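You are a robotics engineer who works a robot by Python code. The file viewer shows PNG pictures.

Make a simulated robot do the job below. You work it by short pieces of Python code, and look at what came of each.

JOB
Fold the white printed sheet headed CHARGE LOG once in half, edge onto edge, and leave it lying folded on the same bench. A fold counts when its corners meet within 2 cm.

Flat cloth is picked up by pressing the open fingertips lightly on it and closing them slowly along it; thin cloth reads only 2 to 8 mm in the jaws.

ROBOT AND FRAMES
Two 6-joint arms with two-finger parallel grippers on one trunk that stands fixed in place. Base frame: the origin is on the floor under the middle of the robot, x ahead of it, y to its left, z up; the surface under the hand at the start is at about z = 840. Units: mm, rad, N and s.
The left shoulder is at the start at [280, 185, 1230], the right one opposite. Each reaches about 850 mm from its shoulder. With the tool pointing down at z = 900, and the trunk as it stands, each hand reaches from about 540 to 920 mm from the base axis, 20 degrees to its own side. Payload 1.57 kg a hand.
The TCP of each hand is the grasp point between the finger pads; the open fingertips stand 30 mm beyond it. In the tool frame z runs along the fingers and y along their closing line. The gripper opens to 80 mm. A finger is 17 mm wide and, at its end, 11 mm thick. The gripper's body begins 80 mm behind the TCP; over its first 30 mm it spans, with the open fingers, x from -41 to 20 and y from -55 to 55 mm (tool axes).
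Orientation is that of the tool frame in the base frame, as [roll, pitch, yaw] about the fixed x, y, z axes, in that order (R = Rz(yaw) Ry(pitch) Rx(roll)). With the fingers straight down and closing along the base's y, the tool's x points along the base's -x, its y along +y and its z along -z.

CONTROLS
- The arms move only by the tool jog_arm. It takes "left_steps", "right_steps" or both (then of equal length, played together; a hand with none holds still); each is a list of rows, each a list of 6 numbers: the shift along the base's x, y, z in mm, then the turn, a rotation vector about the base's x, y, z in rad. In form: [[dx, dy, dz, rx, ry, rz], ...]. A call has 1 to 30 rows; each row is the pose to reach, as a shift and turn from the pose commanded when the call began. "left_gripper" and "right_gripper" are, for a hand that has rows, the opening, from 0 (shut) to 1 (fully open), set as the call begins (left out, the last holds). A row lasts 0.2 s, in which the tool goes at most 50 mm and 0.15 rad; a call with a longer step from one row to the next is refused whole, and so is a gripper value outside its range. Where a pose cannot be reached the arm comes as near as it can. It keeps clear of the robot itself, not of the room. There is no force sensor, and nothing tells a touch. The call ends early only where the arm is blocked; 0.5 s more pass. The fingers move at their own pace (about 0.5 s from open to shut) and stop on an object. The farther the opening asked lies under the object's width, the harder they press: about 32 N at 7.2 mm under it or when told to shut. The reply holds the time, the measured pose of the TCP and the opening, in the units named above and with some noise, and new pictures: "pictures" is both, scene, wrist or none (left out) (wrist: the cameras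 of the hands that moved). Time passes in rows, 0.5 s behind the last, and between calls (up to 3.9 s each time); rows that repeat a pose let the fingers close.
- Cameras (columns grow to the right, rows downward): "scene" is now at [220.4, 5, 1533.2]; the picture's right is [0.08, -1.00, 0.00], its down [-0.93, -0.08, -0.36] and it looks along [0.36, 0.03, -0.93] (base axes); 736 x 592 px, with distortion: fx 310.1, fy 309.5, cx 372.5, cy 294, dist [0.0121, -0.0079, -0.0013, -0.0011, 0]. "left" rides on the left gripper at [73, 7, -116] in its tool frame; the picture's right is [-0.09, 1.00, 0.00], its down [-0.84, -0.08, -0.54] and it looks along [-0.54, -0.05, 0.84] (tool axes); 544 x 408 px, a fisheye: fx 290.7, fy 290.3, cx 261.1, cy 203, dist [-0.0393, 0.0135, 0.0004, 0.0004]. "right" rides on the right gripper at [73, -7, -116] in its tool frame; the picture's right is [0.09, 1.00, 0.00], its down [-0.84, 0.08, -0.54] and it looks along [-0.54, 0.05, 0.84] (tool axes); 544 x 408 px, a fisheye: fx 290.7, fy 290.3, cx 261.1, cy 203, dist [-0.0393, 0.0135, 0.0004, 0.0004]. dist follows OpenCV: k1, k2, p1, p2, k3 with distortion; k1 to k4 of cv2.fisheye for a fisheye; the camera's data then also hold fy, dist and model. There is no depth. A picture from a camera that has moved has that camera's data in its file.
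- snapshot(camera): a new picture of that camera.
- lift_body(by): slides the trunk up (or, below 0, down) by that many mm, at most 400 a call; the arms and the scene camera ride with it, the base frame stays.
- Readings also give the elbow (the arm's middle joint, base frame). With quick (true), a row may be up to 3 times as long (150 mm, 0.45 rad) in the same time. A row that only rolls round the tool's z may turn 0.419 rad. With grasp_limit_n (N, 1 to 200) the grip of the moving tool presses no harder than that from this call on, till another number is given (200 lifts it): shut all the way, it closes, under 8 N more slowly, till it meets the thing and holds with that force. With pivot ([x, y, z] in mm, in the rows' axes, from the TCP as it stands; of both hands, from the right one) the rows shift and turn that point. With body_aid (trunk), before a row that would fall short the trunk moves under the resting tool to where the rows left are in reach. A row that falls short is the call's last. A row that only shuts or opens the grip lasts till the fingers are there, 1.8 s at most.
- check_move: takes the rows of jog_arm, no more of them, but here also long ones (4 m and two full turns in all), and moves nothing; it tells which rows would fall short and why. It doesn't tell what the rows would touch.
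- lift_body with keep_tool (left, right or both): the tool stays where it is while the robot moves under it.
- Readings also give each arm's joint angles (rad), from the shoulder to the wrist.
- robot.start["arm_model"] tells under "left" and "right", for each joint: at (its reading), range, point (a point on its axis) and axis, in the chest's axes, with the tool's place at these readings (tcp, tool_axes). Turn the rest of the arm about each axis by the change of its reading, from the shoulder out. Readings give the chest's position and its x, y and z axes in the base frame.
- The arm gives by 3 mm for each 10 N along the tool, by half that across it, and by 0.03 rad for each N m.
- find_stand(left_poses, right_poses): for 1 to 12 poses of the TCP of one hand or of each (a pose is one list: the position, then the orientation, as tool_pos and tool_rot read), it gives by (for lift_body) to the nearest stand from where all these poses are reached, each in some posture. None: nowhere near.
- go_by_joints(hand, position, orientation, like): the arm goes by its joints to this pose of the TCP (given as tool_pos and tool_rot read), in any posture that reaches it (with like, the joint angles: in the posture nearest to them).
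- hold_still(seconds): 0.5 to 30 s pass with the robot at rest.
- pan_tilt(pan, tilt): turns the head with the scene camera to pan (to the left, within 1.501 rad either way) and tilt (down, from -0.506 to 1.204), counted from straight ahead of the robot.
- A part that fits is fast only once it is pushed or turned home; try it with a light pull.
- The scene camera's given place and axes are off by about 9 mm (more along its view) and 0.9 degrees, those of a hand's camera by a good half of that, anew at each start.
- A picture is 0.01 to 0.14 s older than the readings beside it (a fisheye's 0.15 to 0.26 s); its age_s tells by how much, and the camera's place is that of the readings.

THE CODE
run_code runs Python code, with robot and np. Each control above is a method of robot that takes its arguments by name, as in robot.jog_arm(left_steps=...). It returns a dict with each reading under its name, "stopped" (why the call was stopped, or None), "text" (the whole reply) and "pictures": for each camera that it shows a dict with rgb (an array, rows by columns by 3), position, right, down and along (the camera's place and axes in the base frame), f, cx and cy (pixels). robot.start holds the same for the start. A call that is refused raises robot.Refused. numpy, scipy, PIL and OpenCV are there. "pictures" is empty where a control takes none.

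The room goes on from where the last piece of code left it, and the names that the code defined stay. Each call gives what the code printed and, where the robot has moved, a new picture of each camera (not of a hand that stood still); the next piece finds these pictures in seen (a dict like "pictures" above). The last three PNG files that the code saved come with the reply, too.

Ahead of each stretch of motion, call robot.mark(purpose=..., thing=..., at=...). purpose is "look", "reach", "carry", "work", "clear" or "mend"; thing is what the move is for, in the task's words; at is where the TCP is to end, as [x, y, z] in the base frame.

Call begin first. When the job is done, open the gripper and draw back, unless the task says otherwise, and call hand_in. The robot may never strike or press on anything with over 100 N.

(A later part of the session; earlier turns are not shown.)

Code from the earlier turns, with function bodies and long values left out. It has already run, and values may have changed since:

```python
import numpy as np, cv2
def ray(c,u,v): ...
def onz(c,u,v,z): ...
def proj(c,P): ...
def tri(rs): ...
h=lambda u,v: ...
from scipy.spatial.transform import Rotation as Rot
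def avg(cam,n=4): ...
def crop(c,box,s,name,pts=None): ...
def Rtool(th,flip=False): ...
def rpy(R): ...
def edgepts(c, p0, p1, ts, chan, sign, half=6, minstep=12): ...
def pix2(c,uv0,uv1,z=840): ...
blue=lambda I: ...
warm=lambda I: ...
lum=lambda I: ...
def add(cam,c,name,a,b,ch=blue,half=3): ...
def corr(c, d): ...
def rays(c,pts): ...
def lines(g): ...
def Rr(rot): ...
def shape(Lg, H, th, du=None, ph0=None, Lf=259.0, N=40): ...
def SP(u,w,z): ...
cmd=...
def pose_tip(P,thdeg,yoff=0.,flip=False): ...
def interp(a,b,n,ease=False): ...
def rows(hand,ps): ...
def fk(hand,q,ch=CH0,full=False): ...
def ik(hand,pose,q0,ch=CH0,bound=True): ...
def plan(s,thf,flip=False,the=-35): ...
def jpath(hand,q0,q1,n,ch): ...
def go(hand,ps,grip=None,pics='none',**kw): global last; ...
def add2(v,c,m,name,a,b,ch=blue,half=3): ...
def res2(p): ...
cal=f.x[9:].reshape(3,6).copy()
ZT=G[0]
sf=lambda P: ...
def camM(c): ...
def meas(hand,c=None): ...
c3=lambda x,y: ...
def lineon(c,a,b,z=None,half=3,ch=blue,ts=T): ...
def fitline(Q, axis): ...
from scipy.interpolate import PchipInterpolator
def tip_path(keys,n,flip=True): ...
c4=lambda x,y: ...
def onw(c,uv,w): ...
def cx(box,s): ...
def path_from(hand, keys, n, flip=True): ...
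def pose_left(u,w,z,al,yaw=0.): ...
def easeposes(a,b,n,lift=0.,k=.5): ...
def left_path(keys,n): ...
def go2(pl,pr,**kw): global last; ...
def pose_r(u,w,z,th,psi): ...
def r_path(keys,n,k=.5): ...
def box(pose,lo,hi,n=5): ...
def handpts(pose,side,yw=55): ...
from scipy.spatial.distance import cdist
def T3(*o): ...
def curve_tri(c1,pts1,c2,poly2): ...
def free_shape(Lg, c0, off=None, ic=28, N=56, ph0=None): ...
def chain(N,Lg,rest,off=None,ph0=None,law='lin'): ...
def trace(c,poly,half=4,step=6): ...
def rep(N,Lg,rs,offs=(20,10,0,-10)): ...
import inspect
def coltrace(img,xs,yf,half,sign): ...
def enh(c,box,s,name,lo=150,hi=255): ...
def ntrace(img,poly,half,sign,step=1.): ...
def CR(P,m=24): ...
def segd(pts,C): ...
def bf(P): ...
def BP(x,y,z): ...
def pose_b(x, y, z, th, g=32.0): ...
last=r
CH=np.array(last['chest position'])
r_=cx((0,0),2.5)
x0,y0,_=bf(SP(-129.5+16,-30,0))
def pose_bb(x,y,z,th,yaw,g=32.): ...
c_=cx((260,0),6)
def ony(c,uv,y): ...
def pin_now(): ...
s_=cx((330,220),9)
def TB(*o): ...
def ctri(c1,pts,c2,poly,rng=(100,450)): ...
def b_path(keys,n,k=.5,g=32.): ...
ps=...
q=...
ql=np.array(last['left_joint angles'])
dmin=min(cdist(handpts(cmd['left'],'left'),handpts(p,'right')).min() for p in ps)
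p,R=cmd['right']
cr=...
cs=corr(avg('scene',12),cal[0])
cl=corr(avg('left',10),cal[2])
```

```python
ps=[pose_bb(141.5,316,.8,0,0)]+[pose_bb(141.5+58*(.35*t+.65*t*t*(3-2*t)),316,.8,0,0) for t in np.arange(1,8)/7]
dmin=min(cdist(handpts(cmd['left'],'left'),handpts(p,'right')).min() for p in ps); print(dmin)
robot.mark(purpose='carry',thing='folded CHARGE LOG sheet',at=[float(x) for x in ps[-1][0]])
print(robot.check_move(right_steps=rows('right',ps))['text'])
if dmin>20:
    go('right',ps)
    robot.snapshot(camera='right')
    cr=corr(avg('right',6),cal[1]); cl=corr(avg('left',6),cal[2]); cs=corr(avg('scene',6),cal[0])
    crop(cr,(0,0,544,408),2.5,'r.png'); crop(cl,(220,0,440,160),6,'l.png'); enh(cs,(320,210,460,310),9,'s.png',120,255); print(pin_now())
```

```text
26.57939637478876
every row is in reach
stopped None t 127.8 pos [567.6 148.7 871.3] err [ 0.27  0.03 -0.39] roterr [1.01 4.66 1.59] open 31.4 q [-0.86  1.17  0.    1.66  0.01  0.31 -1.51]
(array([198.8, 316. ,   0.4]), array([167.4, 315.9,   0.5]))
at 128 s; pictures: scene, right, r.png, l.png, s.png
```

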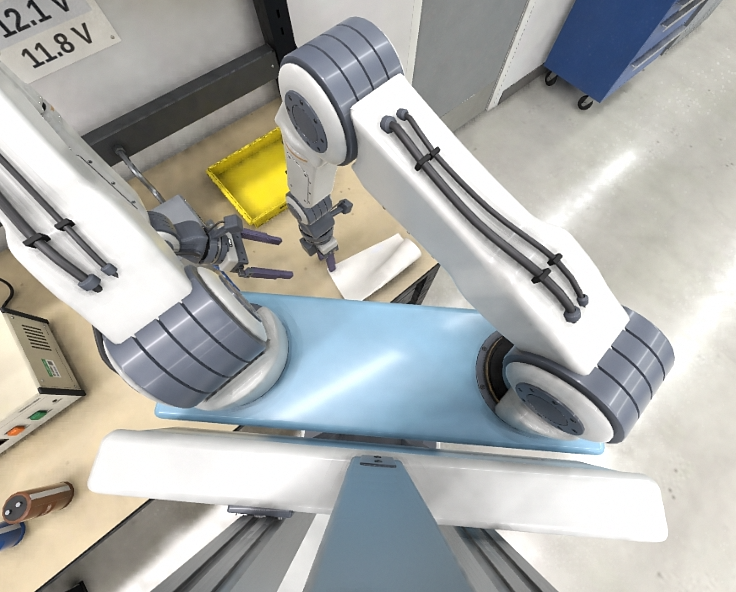

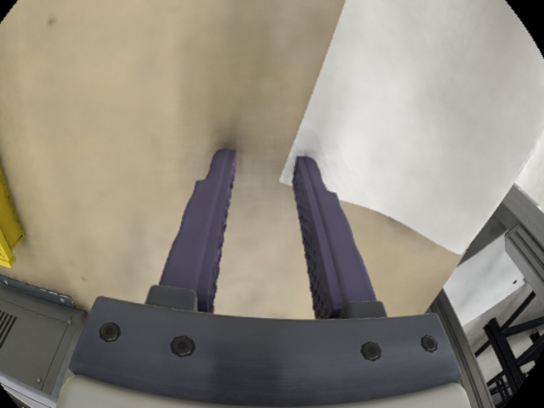

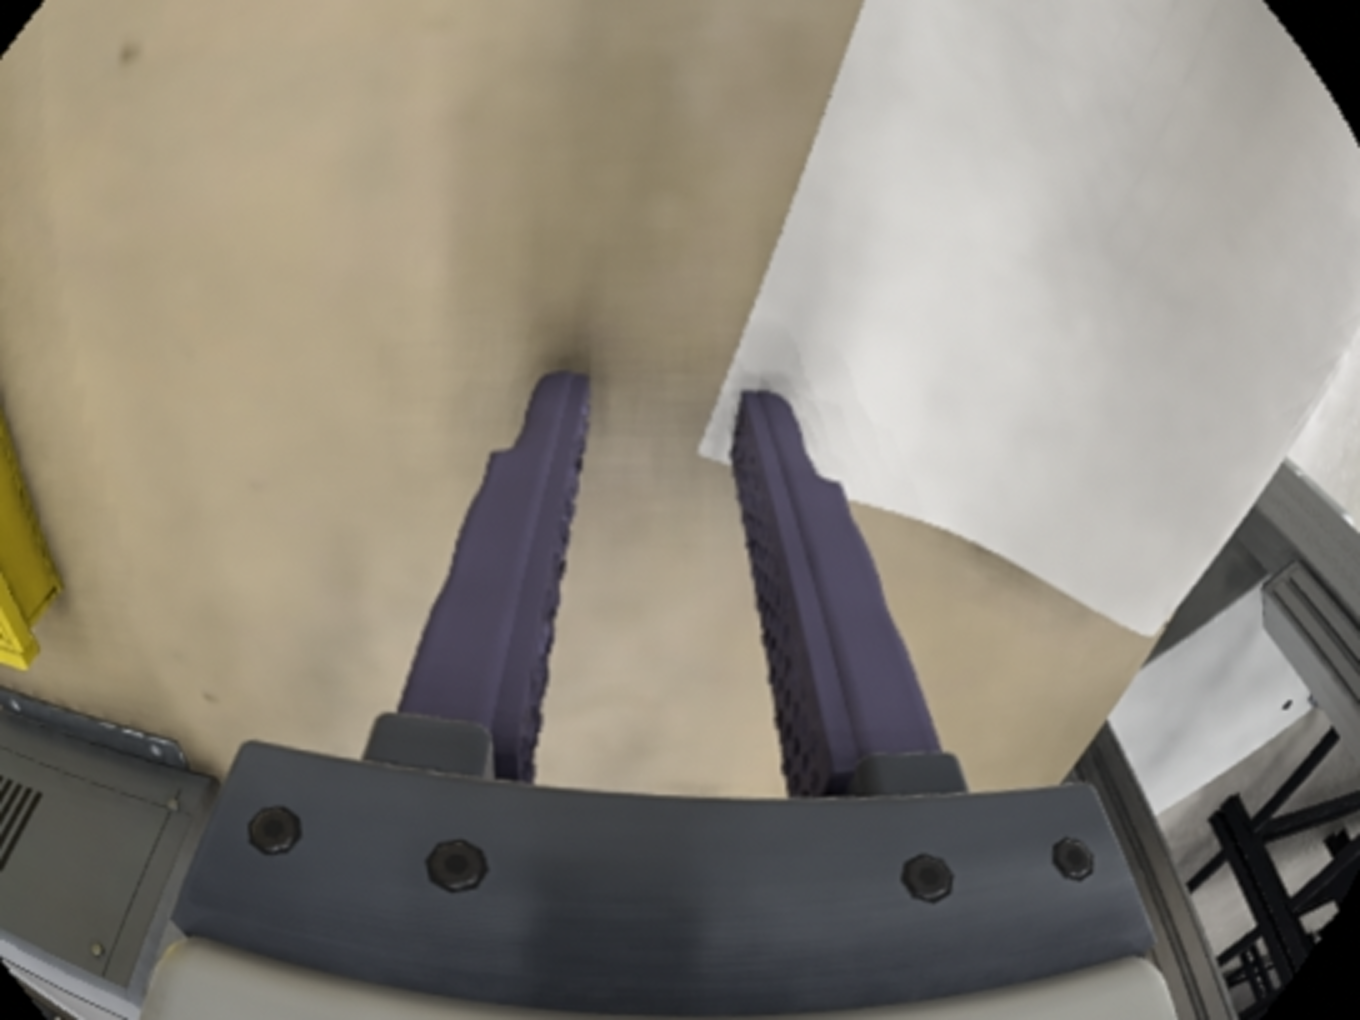

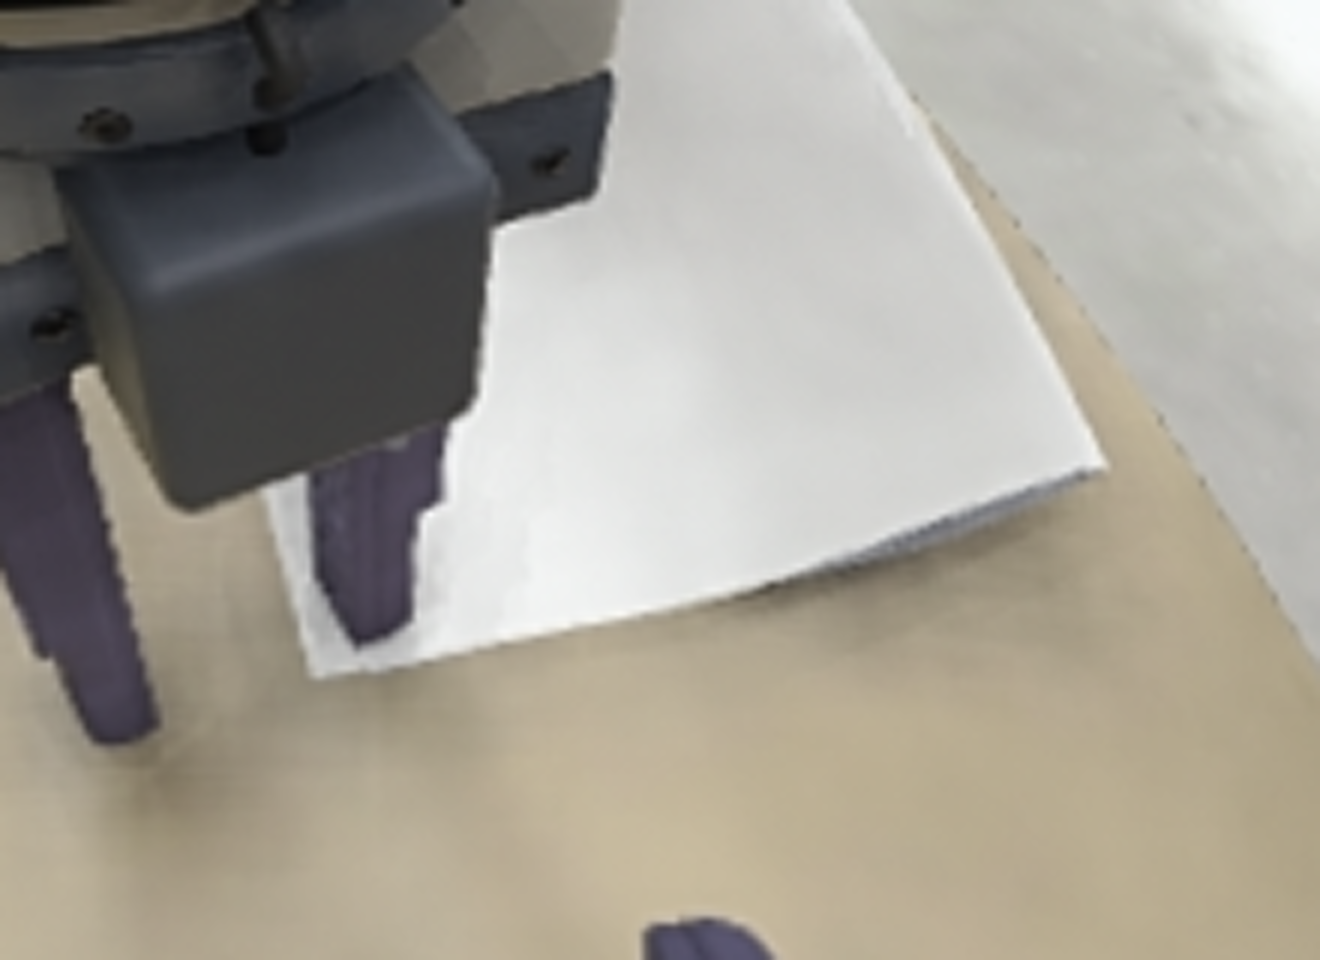

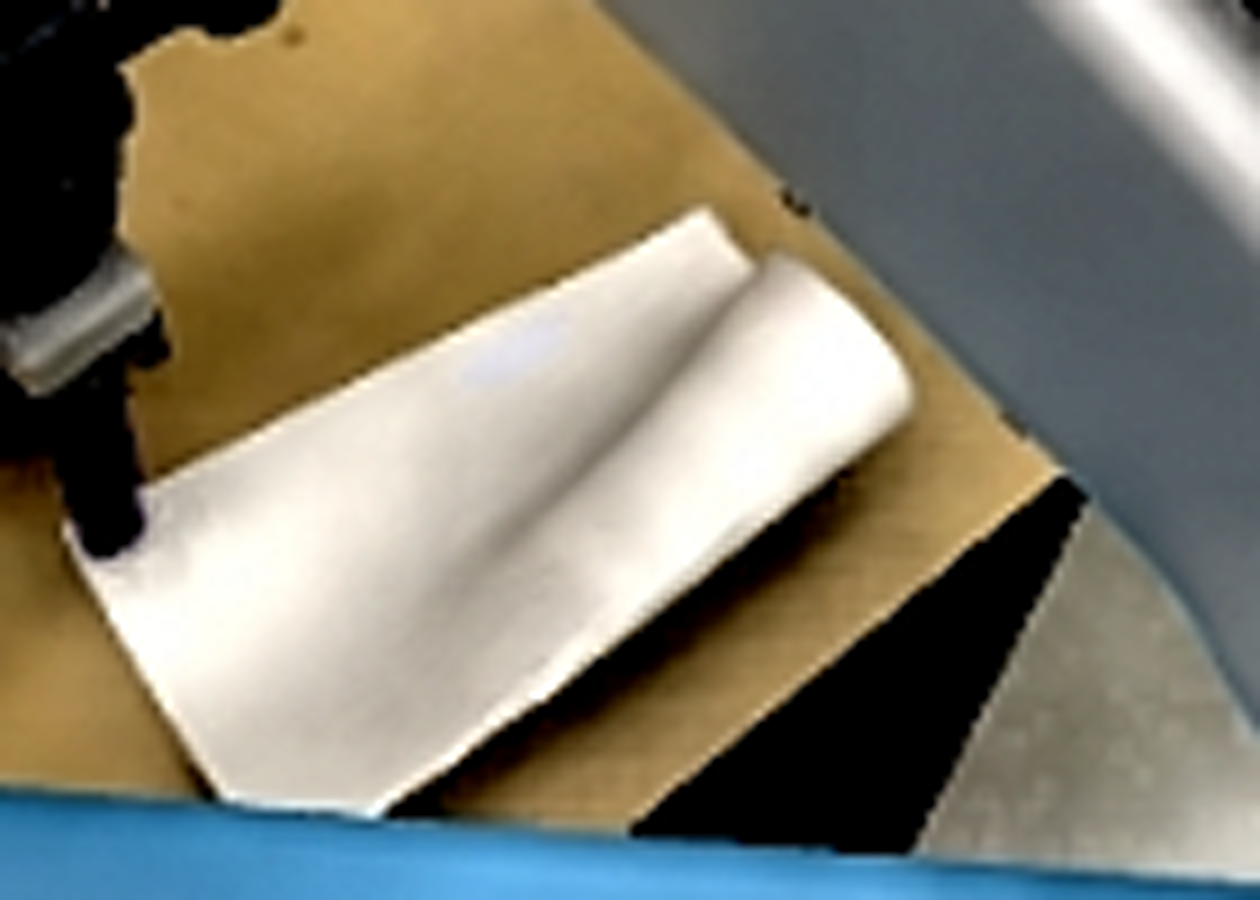

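```python
cs=corr(avg('scene',14),cal[0]); cl=corr(avg('left',10),cal[2]); cr=corr(avg('right',10),cal[1])
c_=cx((220,0),6); s_=cx((320,210),9)
print('B',TB((cl,c_(312,680)),(cr,r_(698,452))),'creaseL',TB((cl,c_(1111,470)),(cr,r_(1153,637))))
print(ctri(cl,[c_(*p) for p in [(500,648),(600,622),(700,601),(800,570),(900,535),(1000,498)]],cr,[r_(*p) for p in [(698,452),(850,500),(920,520),(990,550),(1070,595),(1153,637)]]))
print('crease',ctri(cl,[c_(*p) for p in [(1050,365),(980,225),(915,105),(850,5)]],cs,[s_(*p) for p in [(300,870),(380,815),(540,705),(700,575),(915,410)]]))
print('A',bf(onz(cs,*s_(705,205),ZT+1)).round(1),bf(onz(cs,*s_(755,268),ZT+1)).round(1),'B',bf(onz(cs,*s_(62,522),ZT+1)).round(1))
enh(cs,(350,220,440,290),14,'s.png',150,255); enh(cr,(260,0,544,270),4,'r.png',160,240)
```

```text
B (array([175.4, 327. ,  -0.5]), [1.1, 1.1]) creaseL (array([ 46.8, 351.1,  31.4]), [2.1, 2.1])
[[146.9, 333.7, -0.7, 0.4], [130.5, 336.4, 1.1, 0.3], [113.9, 339.4, 2.4, 0.1], [97.4, 342.1, 7.2, 0.3], [81.9, 345.1, 15.0, 0.3], [66.2, 347.7, 23.1, 0.2]]
crease [[41.8, 327.9, 24.3, 0.1], [38.5, 299.6, 28.1, 0.1], [35.5, 273.3, 32.0, 0.1], [34.0, 249.0, 35.5, 0.1]]
A [132.1 115.    1. ] [106.7 118.1   1. ] B [173.5 323.8   1. ]
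at 128 s; pictures: s.png, r.png
```

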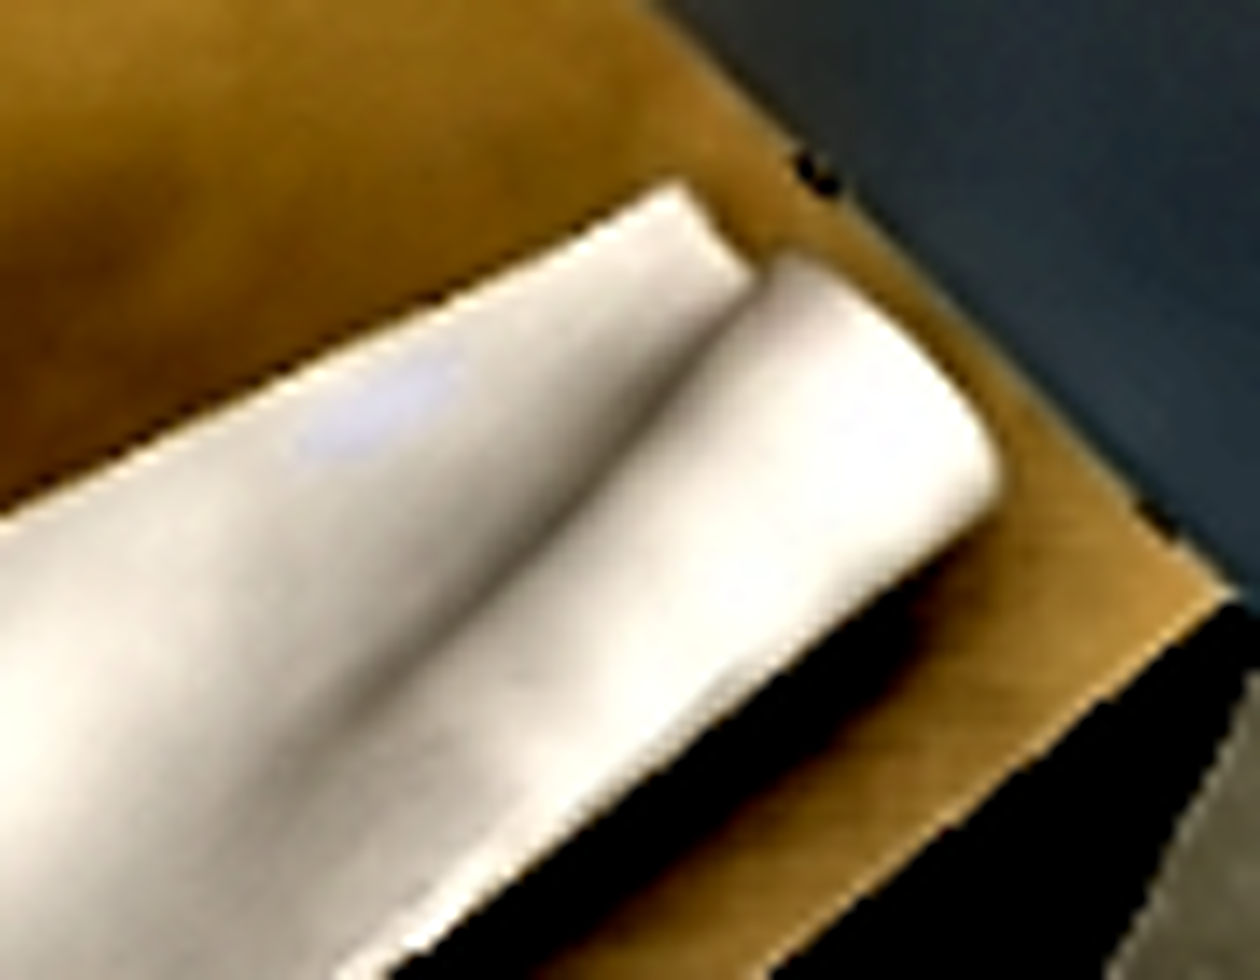

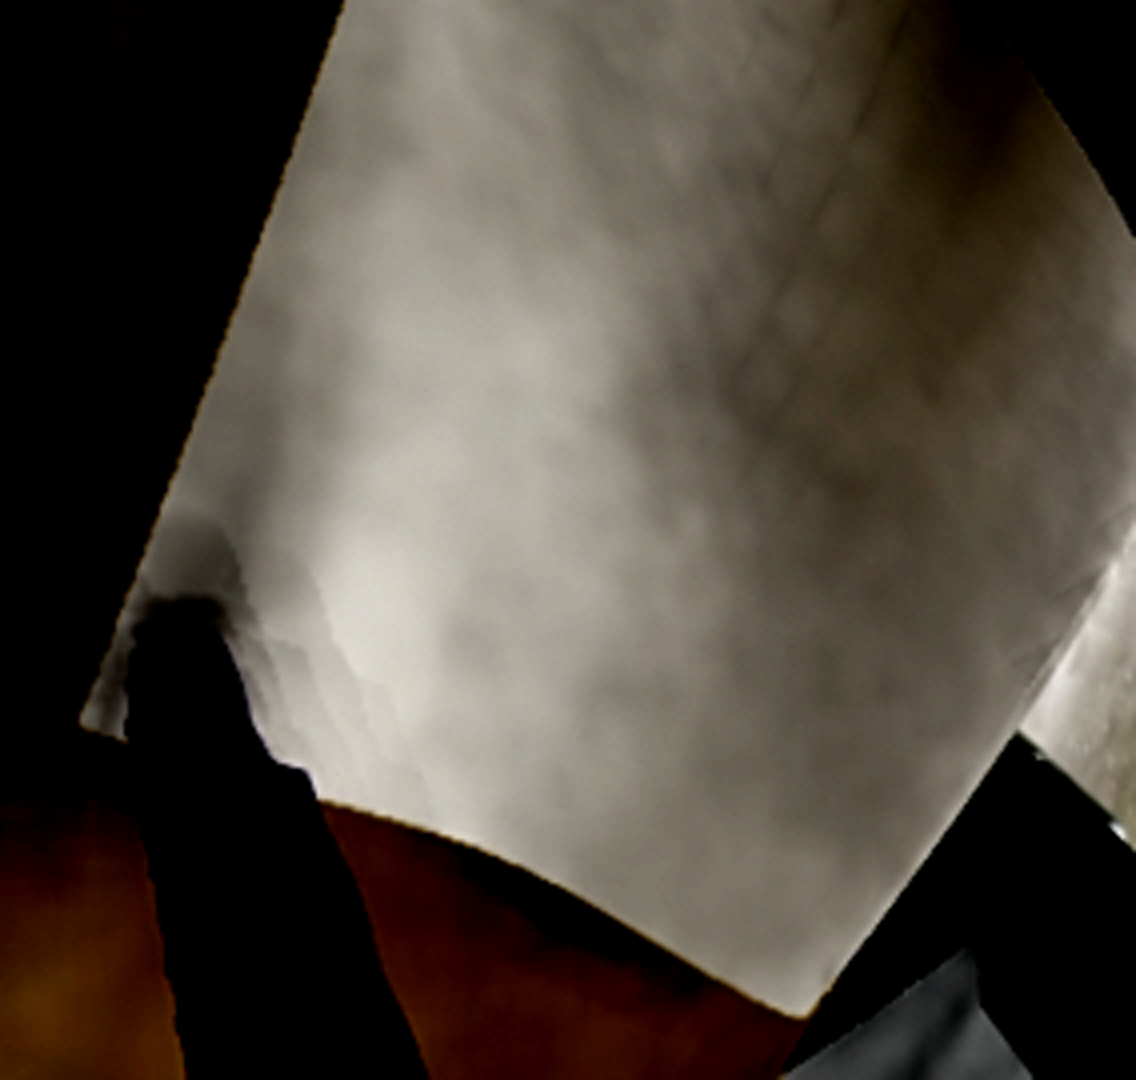

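```python
ps=[pose_bb(x,y,z,0,0) for x,y,z in [(199.5,316,4),(199.5,316,12),(198,314,26),(192,306,44),(180,290,60),(165,268,72),(152,248,78),(146,238,80)]]
robot.mark(purpose='clear',thing='folded CHARGE LOG sheet',at=[float(x) for x in ps[-1][0]])
print(min(cdist(handpts(cmd['left'],'left'),handpts(p,'right')).min() for p in ps))
print(robot.check_move(right_steps=rows('right',ps))['text'])
go('right',ps)
robot.snapshot(camera='right')
cr=corr(avg('right',6),cal[1]); cl=corr(avg('left',6),cal[2]); cs=corr(avg('scene',6),cal[0])
crop(cr,(0,0,544,408),2.5,'r.png'); crop(cl,(220,0,440,160),6,'l.png'); enh(cs,(320,210,460,310),9,'s.png',120,255); print(pin_now())
```

```text
28.431421005662
every row is in reach
stopped None t 130.0 pos [583.3  56.1 950.5] err [-1.06  0.47 -0.39] roterr [2.42 3.24 1.59] open 31.4 q [-0.67  0.89  0.    1.99  0.02  0.26 -1.71]
(array([144.8, 239.2,  79.6]), array([113.4, 239.2,  79.6]))
at 130 s; pictures: scene, right, r.png, l.png, s.png
```

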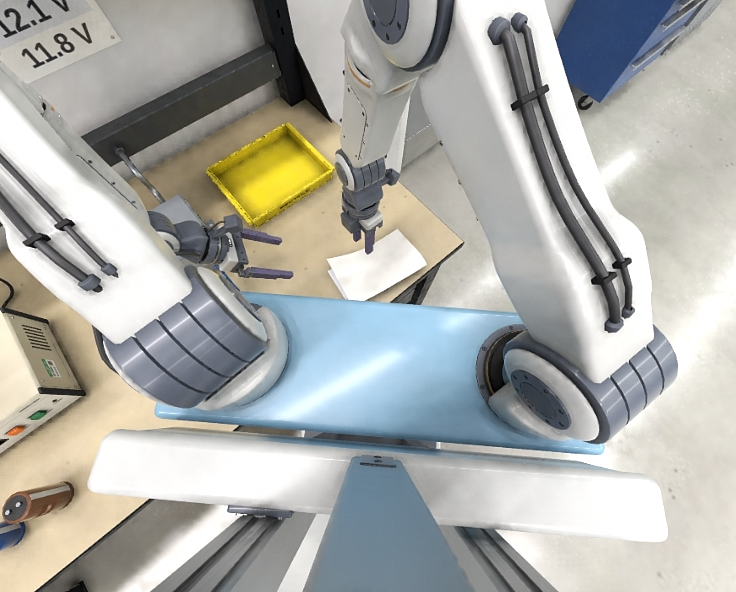

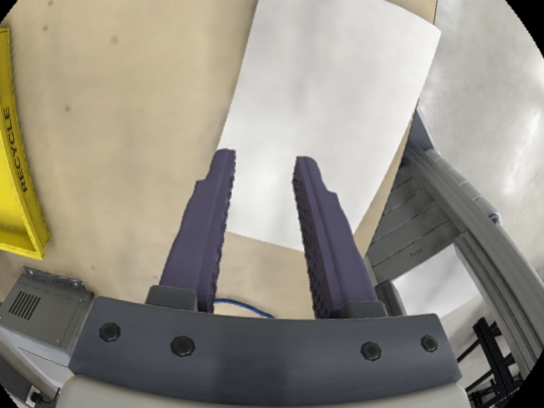

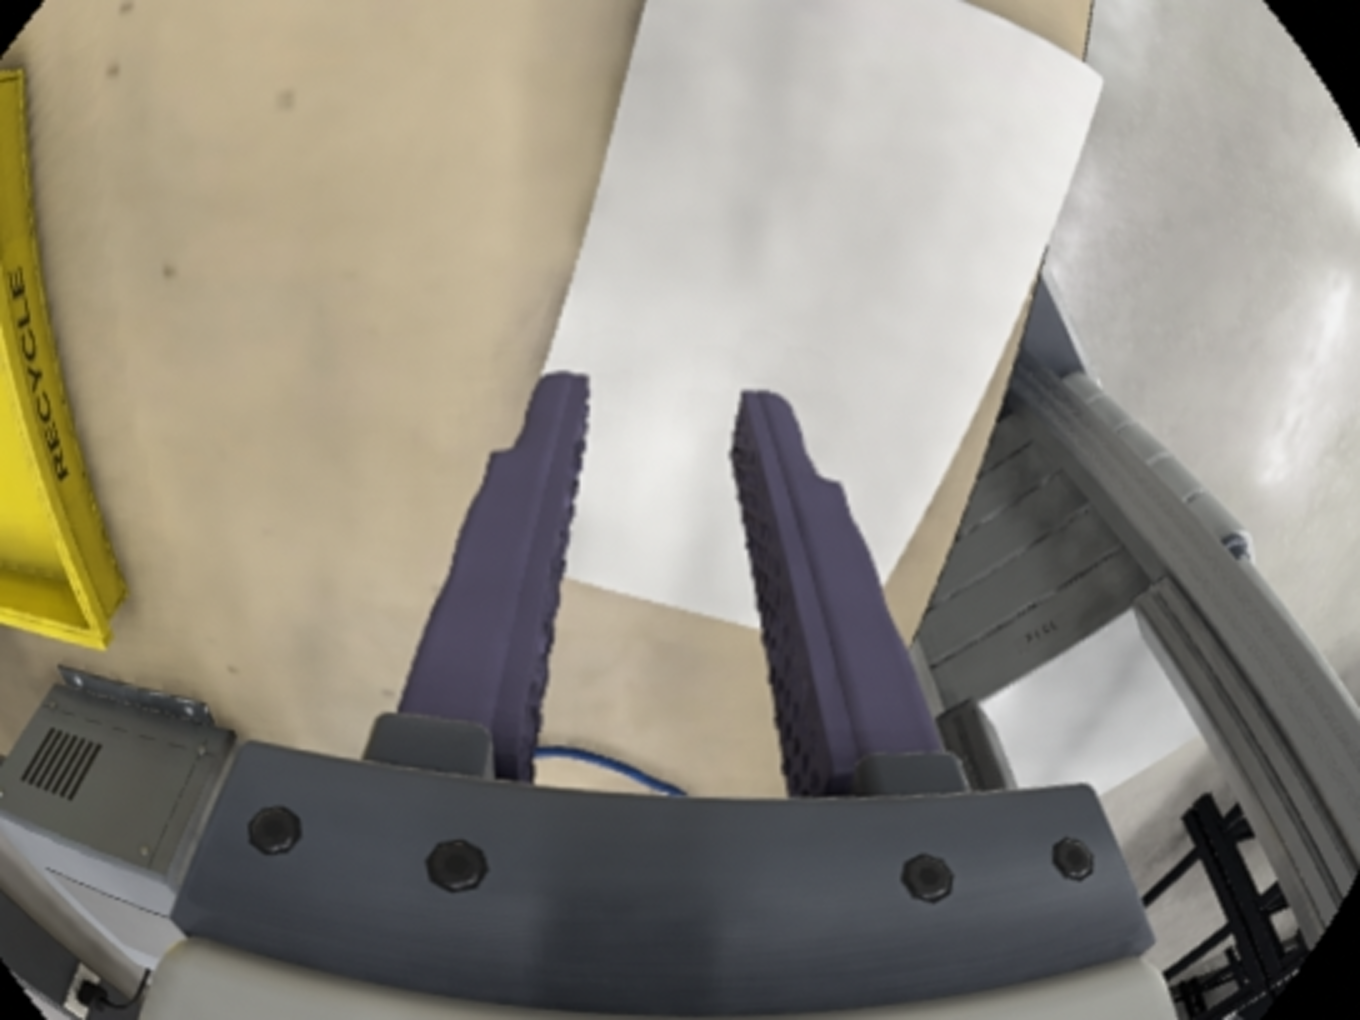

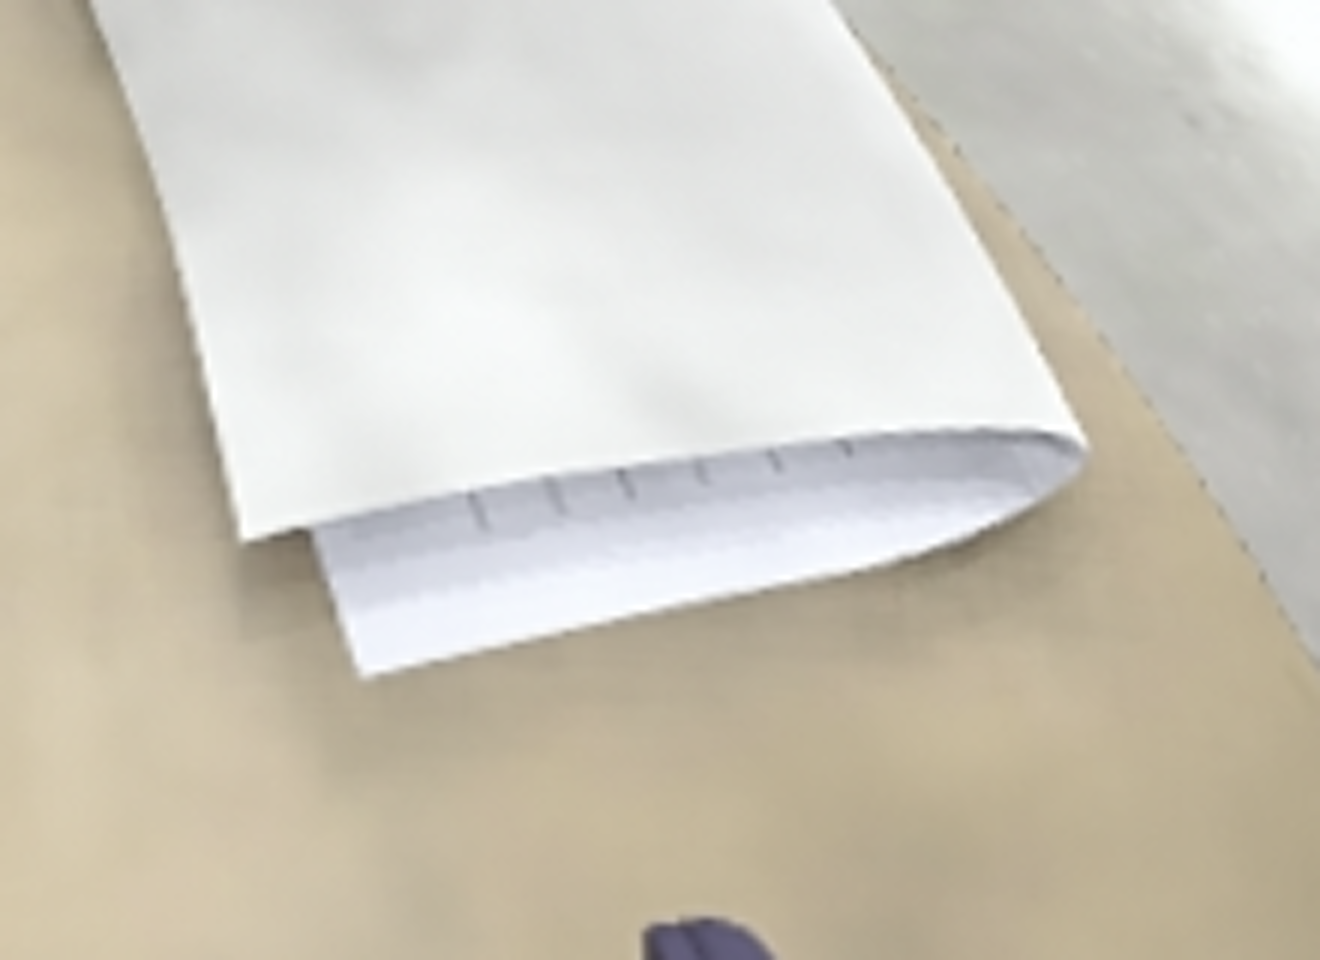

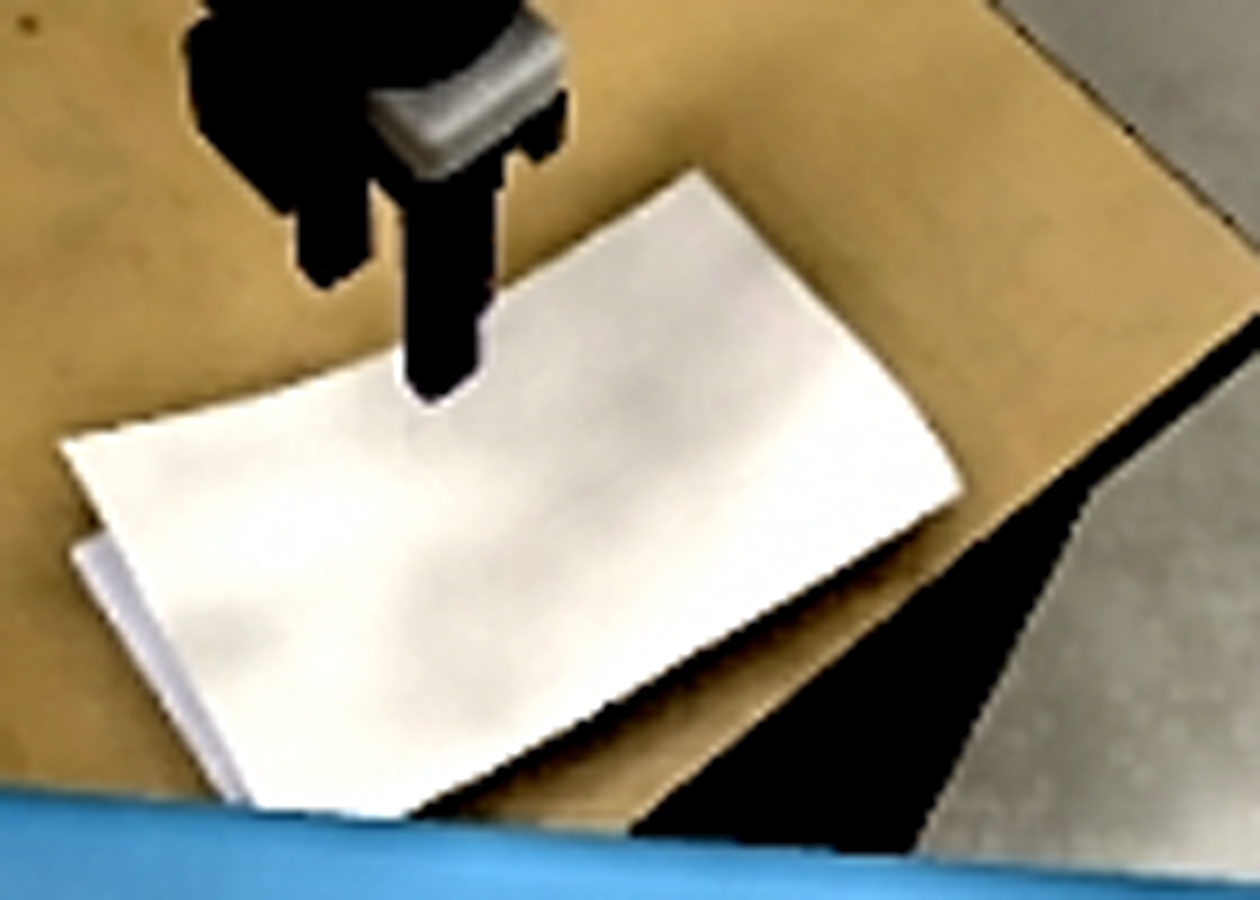

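```python
cs=corr(avg('scene',14),cal[0]); cl=corr(avg('left',12),cal[2]); cr=corr(avg('right',12),cal[1])
F5=dict(cs=cs,cl=cl,cr=cr)
print('B',TB((cl,c_(243,545)),(cs,s_(57,442))),'C',TB((cl,c_(362,680)),(cs,s_(70,553))),bf(onz(cl,*c_(362,680),ZT)).round(1))
print('creaseR',TB((cr,r_(1103,77)),(cs,s_(964,490))))
print('far (cr,cs)',ctri(cr,[r_(*p) for p in [(645,2),(622,100),(596,200),(568,300),(548,368)]],cs,[s_(*p) for p in [(57,442),(230,400),(400,345),(500,292),(697,168)]]))
print('far (cl,cr)',ctri(cl,[c_(*p) for p in [(225,465),(200,350),(175,245),(145,150),(115,65),(92,3)]],cr,[r_(*p) for p in [(645,2),(622,100),(596,200),(568,300),(548,368),(515,470),(490,560)]]))
print('left edge',ctri(cl,[c_(*p) for p in [(400,508),(550,476),(700,455),(850,436),(950,428)]],cr,[r_(*p) for p in [(490,560),(566,578),(660,604),(760,630),(850,650)]]))
print('right edge',ctri(cr,[r_(*p) for p in [(975,5),(1030,32),(1075,60)]],cs,[s_(*p) for p in [(697,168),(790,265),(870,355),(925,425),(964,490)]]))
print('crease',ctri(cr,[r_(*p) for p in [(1075,165),(1035,280),(990,385),(940,485),(890,578)]],cl,[c_(*p) for p in [(1090,452),(1030,335),(960,205),(895,95),(833,0)]]))
print('A',[bf(onz(cs,*s_(697,168),ZT+z)).round(1) for z in (0,10,20,30)])
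enh(cr,(180,0,460,270),4,'r.png',170,240); crop(cs,(320,210,460,310),9,'s.png')
```

```text
B (array([181.3, 315.1,  27.7]), [0.2, 0.2]) C (array([168.1, 326.8,  -7.8]), [0.4, 0.4]) [169.5 330.6   0. ]
creaseR (array([  8.5, 133.6,  27.1]), [0.0, 0.0])
far (cr,cs) [[144.3, 141.1, 4.5, 0.1], [148.0, 172.8, 2.4, 0.0], [153.1, 205.4, 1.5, 0.0], [159.0, 236.9, 8.8, 0.1], [163.7, 258.4, 13.9, 0.1]]
far (cl,cr) [[163.8, 252.8, -49.3, 0.1], [159.4, 232.0, -36.8, 0.0], [155.2, 211.1, -26.7, 0.1], [150.7, 184.2, -24.2, 0.1], [147.4, 159.6, -19.7, 0.1], [144.9, 140.3, -16.1, 0.1]]
left edge [[160.2, 323.4, 35.9, 0.2], [138.7, 327.4, 37.2, 0.3], [116.6, 332.1, 37.6, 0.3], [93.7, 337.2, 38.7, 0.2], [77.5, 340.9, 38.9, 0.3]]
right edge [[56.7, 126.9, 32.2, 0.0], [39.7, 129.8, 34.0, 0.0], [28.5, 134.6, 42.1, 0.1]]
crease [[-42.1, 162.3, -59.1, 1.0], [-41.2, 220.6, -68.8, 0.0], [-48.7, 286.2, -96.2, 0.0], [-7.1, 318.0, -40.4, 1.6], [26.0, 337.3, 6.2, 3.9]]
A [array([143.5, 107.9,   0. ]), array([139.3, 112.7,  10. ]), array([135.2, 117.6,  20. ]), array([131. , 122.4,  30. ])]
at 130 s; pictures: r.png, s.png
```

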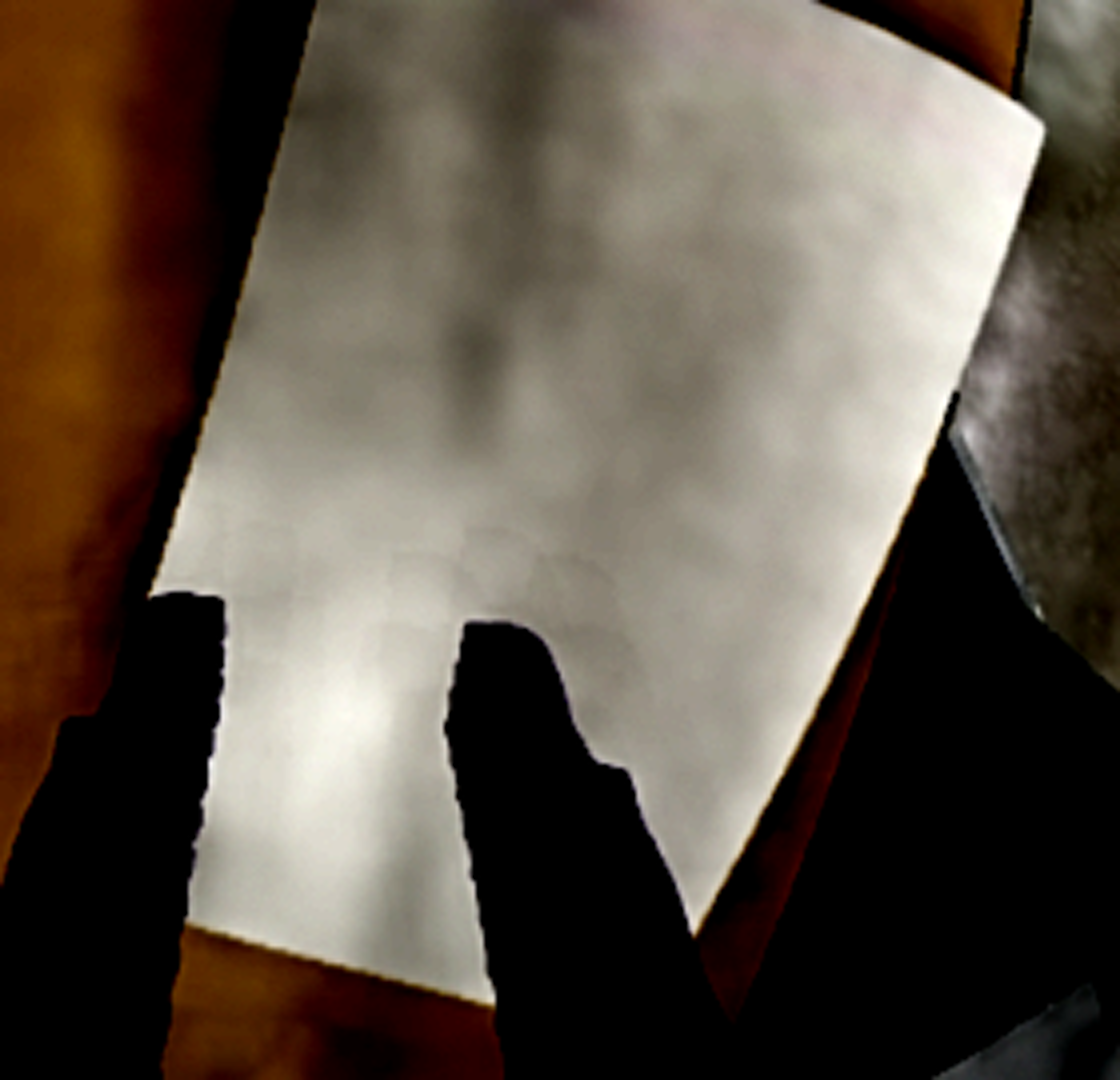

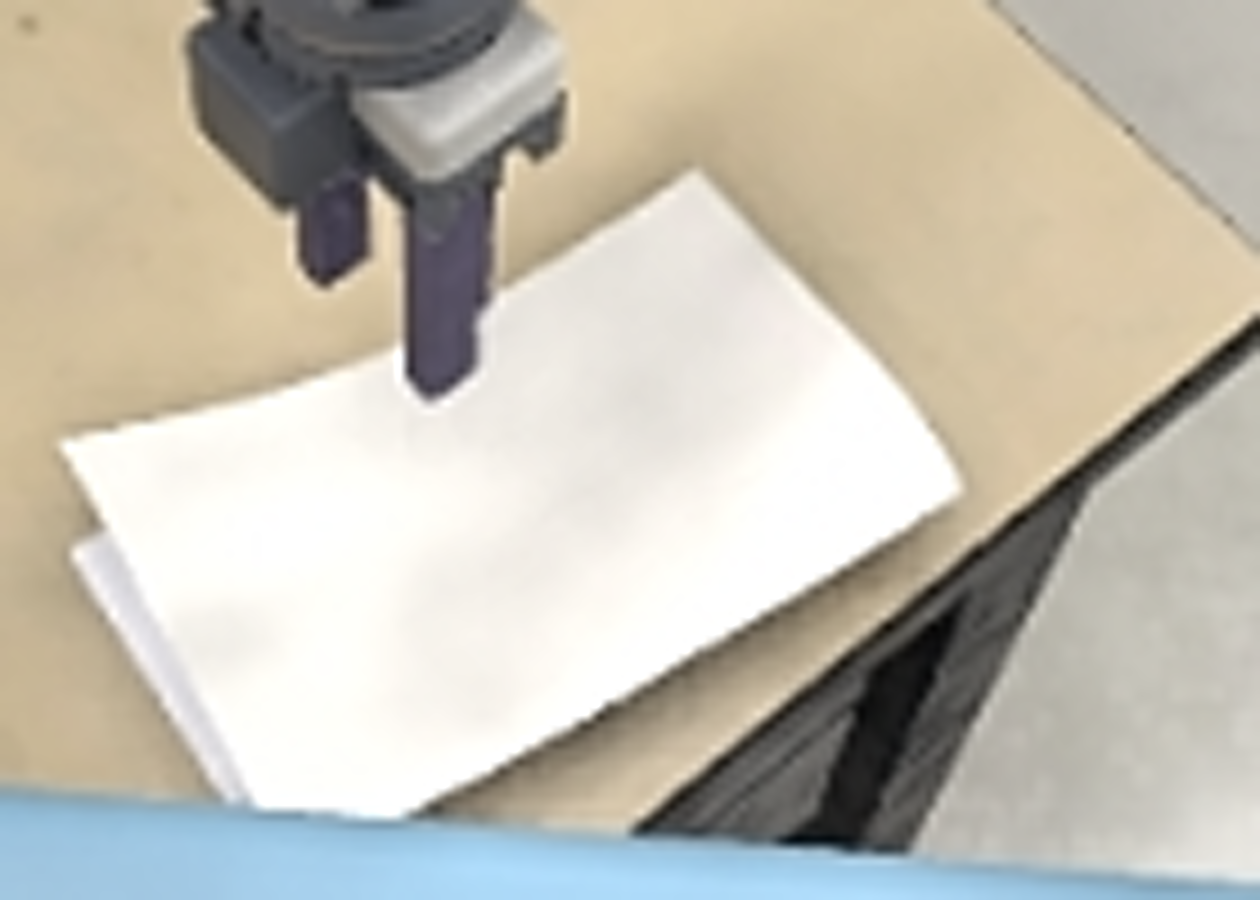

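```python
import time
from scipy.linalg import cho_factor, cho_solve
import scipy.sparse as sps
class Shell:
    # units: mm, s; mass per area 1; forces in (mass*mm/s^2)/G so that weight per area = 1
    def __init__(s,nu=8,nw=6,pat=0,Lg=65,ke=6e5,mu=.4,law='lin'):
        s.nu,s.nw,s.law,s.mu,s.ke=nu,nw,law,mu,ke
        a,b=np.meshgrid(np.linspace(0,279.4,nu+1),np.linspace(0,215.9,nw+1),indexing='ij'); s.X=np.c_[a.ravel(),b.ravel(),0*a.ravel()]
        ix=lambda i,j:i*(nw+1)+j; s.ix=ix; T=[]
        for i in range(nu):
            for j in range(nw):
                d=pat if pat<2 else (i+j+pat)%2
                T+= [(ix(i,j),ix(i+1,j),ix(i+1,j+1)),(ix(i,j),ix(i+1,j+1),ix(i,j+1))] if d==0 else [(ix(i,j),ix(i+1,j),ix(i,j+1)),(ix(i+1,j),ix(i+1,j+1),ix(i,j+1))]
        s.T=np.array(T); he={}
        for t in T:
            for k in range(3): he[(t[k],t[(k+1)%3])]=t[(k+2)%3]
        s.E=np.array(sorted({tuple(sorted(e)) for e in he})); s.L=np.linalg.norm(s.X[s.E[:,0]]-s.X[s.E[:,1]],axis=1)
        s.Hn=np.array([(a,b,he[(a,b)],he[(b,a)]) for a,b in s.E if (a,b) in he and (b,a) in he])
        A=279.4*215.9/nu/nw; le=np.linalg.norm(s.X[s.Hn[:,0]]-s.X[s.Hn[:,1]],axis=1); s.k=Lg**3*le**2/A; s.th0=np.zeros(len(s.Hn))
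        s.n=len(s.X); s.m=np.full(s.n,279.4*215.9/s.n); s.v=np.zeros((s.n,3)); s.row=np.repeat(np.arange(nu+1),nw+1); s.col=np.tile(np.arange(nw+1),nu+1); s.prev=None; s.yld=None
    def rowh(s,i): return (s.row[s.Hn[:,0]]==i)&(s.row[s.Hn[:,1]]==i)
    def colh(s,j): return (s.col[s.Hn[:,0]]==j)&(s.col[s.Hn[:,1]]==j)
    def fold(s,turn):
        # rows 0..nu from the lower far edge; turn: dict row->deg
        ph=np.pi; p=np.zeros(2); P=[p]
        for i in range(s.nu):
            ph-=np.radians(turn.get(i,0)); p=p+279.4/s.nu*np.array([np.cos(ph),np.sin(ph)]); P.append(p)
        P=np.array(P); s.x=np.c_[P[s.row,0],-s.X[:,1]+107.95,P[s.row,1]]; s.v*=0; s.prev=None
    def ang(s):
        x0,x1,x2,x3=[s.x[s.Hn[:,k]] for k in range(4)]; e=x1-x0; l=np.linalg.norm(e,axis=1)[:,None]
        n1=np.cross(e,x2-x0); n2=np.cross(x3-x0,e); q1=(n1*n1).sum(1)[:,None]; q2=(n2*n2).sum(1)[:,None]
        th=np.arctan2((np.cross(n2,n1)*e/l).sum(1),(n1*n2).sum(1))
        if s.prev is not None: th=s.prev+(th-s.prev+np.pi)%(2*np.pi)-np.pi
        g2=l*n1/q1; g3=l*n2/q2; t2=((x2-x0)*e).sum(1)[:,None]/l**2; t3=((x3-x0)*e).sum(1)[:,None]/l**2
        return th,np.stack([-(1-t2)*g2-(1-t3)*g3,-t2*g2-t3*g3,g2,g3],1)
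    def step(s,dt=.004,pins=(),damp=12.):
        G=9810.; n=s.n; th,g=s.ang(); s.prev=th
        if s.yld is not None: s.th0=np.clip(s.th0,th-s.yld,th+s.yld)
        d=th-s.th0; M=s.k*(d if s.law=='lin' else np.sin(d))
        Jh=np.zeros((len(th),n,3)); Jh[np.arange(len(th))[:,None],s.Hn]=g; Jh=Jh.reshape(len(th),-1)
        e=s.x[s.E[:,1]]-s.x[s.E[:,0]]; l=np.linalg.norm(e,axis=1); e/=l[:,None]; Je=np.zeros((len(l),n,3)); i=np.arange(len(l)); Je[i,s.E[:,1]]=e; Je[i,s.E[:,0]]=-e; Je=Je.reshape(len(l),-1)
        f=-(Jh.T@M)-Je.T@(s.ke*(l-s.L)); f[2::3]-=s.m; H=Jh.T@(s.k[:,None]*Jh)+s.ke*(Je.T@Je); D=np.repeat(s.m/G*damp,3)
        pen=np.where(s.row>s.nu//2,1.5,0.)-s.x[:,2]; kc=2e4; act=pen>-np.minimum(s.v[:,2],0)*-dt*0-1e-9; N=kc*np.maximum(pen,0); f[2::3]+=N; dg=np.zeros(3*n); dg[2::3]=kc*act
        c=s.mu*N/np.maximum(np.linalg.norm(s.v[:,:2],axis=1),1.); D[0::3]+=c; D[1::3]+=c
        for w,tg,mask in pins:   # w: vertex weights, tg target, mask axes
            p=w@s.x; WW=np.outer(w,w)
            for a in range(3):
                if mask[a]==1 or (mask[a]==2 and p[a]>tg[a]) or (mask[a]==3 and p[a]<tg[a]):
                    f[a::3]+=1e5*w*(tg[a]-p[a]); H[a::3,a::3]+=1e5*WW
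        H[np.diag_indices(3*n)]+=dg; m=np.repeat(s.m/G,3); v=s.v.ravel()
        A=(dt*dt+dt*.004)*H; A[np.diag_indices(3*n)]+=m+dt*D
        v=cho_solve(cho_factor(A,check_finite=False),m*v+dt*f,check_finite=False); s.v=v.reshape(-1,3); s.x=s.x+dt*s.v
    def run(s,T,pins=None,**kw):
        n=int(T/.004)
        for i in range(n): s.step(pins=pins((i+1)/n) if pins else (),**kw)
    def wt(s,a,b):
        for t in s.T:
            w=np.linalg.solve(np.vstack([s.X[t,:2].T,np.ones(3)]),[a,b,1])
            if w.min()>-1e-9: o=np.zeros(s.n); o[t]=w; return o
    def show(s,tag=''):
        x=s.x.reshape(s.nu+1,s.nw+1,3); th=np.degrees(s.ang()[0])
        print(tag,'gapL',(x[-1,0]-x[0,0]).round(),'gapR',(x[-1,-1]-x[0,-1]).round(),'far z',x[-1,:,2].round(),'crease z',x[s.nu//2,:,2].round(),'max',x[...,2].max().round())
        print('   turnL',[int(th[s.rowh(i)][0]) for i in range(2,s.nu)],'turnR',[int(th[s.rowh(i)][-1]) for i in range(2,s.nu)],'v',np.abs(s.v).max().round(1))
t0=time.time()
for pat in (0,1,2):
    S=Shell(pat=pat); S.fold({3:55,4:118,5:20}); th=S.ang()[0]; sg=np.sign(th[S.rowh(4)][0])
    S.th0[S.rowh(4)]=sg*np.radians(85); S.th0[S.rowh(3)]=sg*np.radians(45); S.run(1.); S.show(f'pat{pat} sg{sg}')
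print(time.time()-t0)
```

```text
pat0 sg1.0 gapL [21. -7.  1.] gapR [10. -7.  2.] far z [1. 1. 1. 1. 1. 1. 1.] crease z [34. 33. 32. 31. 30. 29. 28.] max 34.0
   turnL [0, 69, 114, 5, -3, -4] turnR [0, 54, 118, 15, 3, -2] v 0.7
pat1 sg1.0 gapL [10.  7.  2.] gapR [21.  7.  1.] far z [1. 1. 1. 1. 1. 1. 1.] crease z [28. 29. 30. 31. 32. 33. 34.] max 34.0
   turnL [0, 54, 118, 15, 3, -2] turnR [0, 69, 114, 5, -3, -4] v 0.7
pat2 sg1.0 gapL [16. -0.  1.] gapR [16.  0.  1.] far z [1. 1. 1. 1. 1. 1. 1.] crease z [31. 31. 31. 31. 31. 31. 31.] max 31.0
   turnL [0, 63, 118, 11, 1, -3] turnR [0, 63, 118, 11, 1, -3] v 0.6
1.0079872608184814
at 130 s; pictures: none, as the robot has not moved
```

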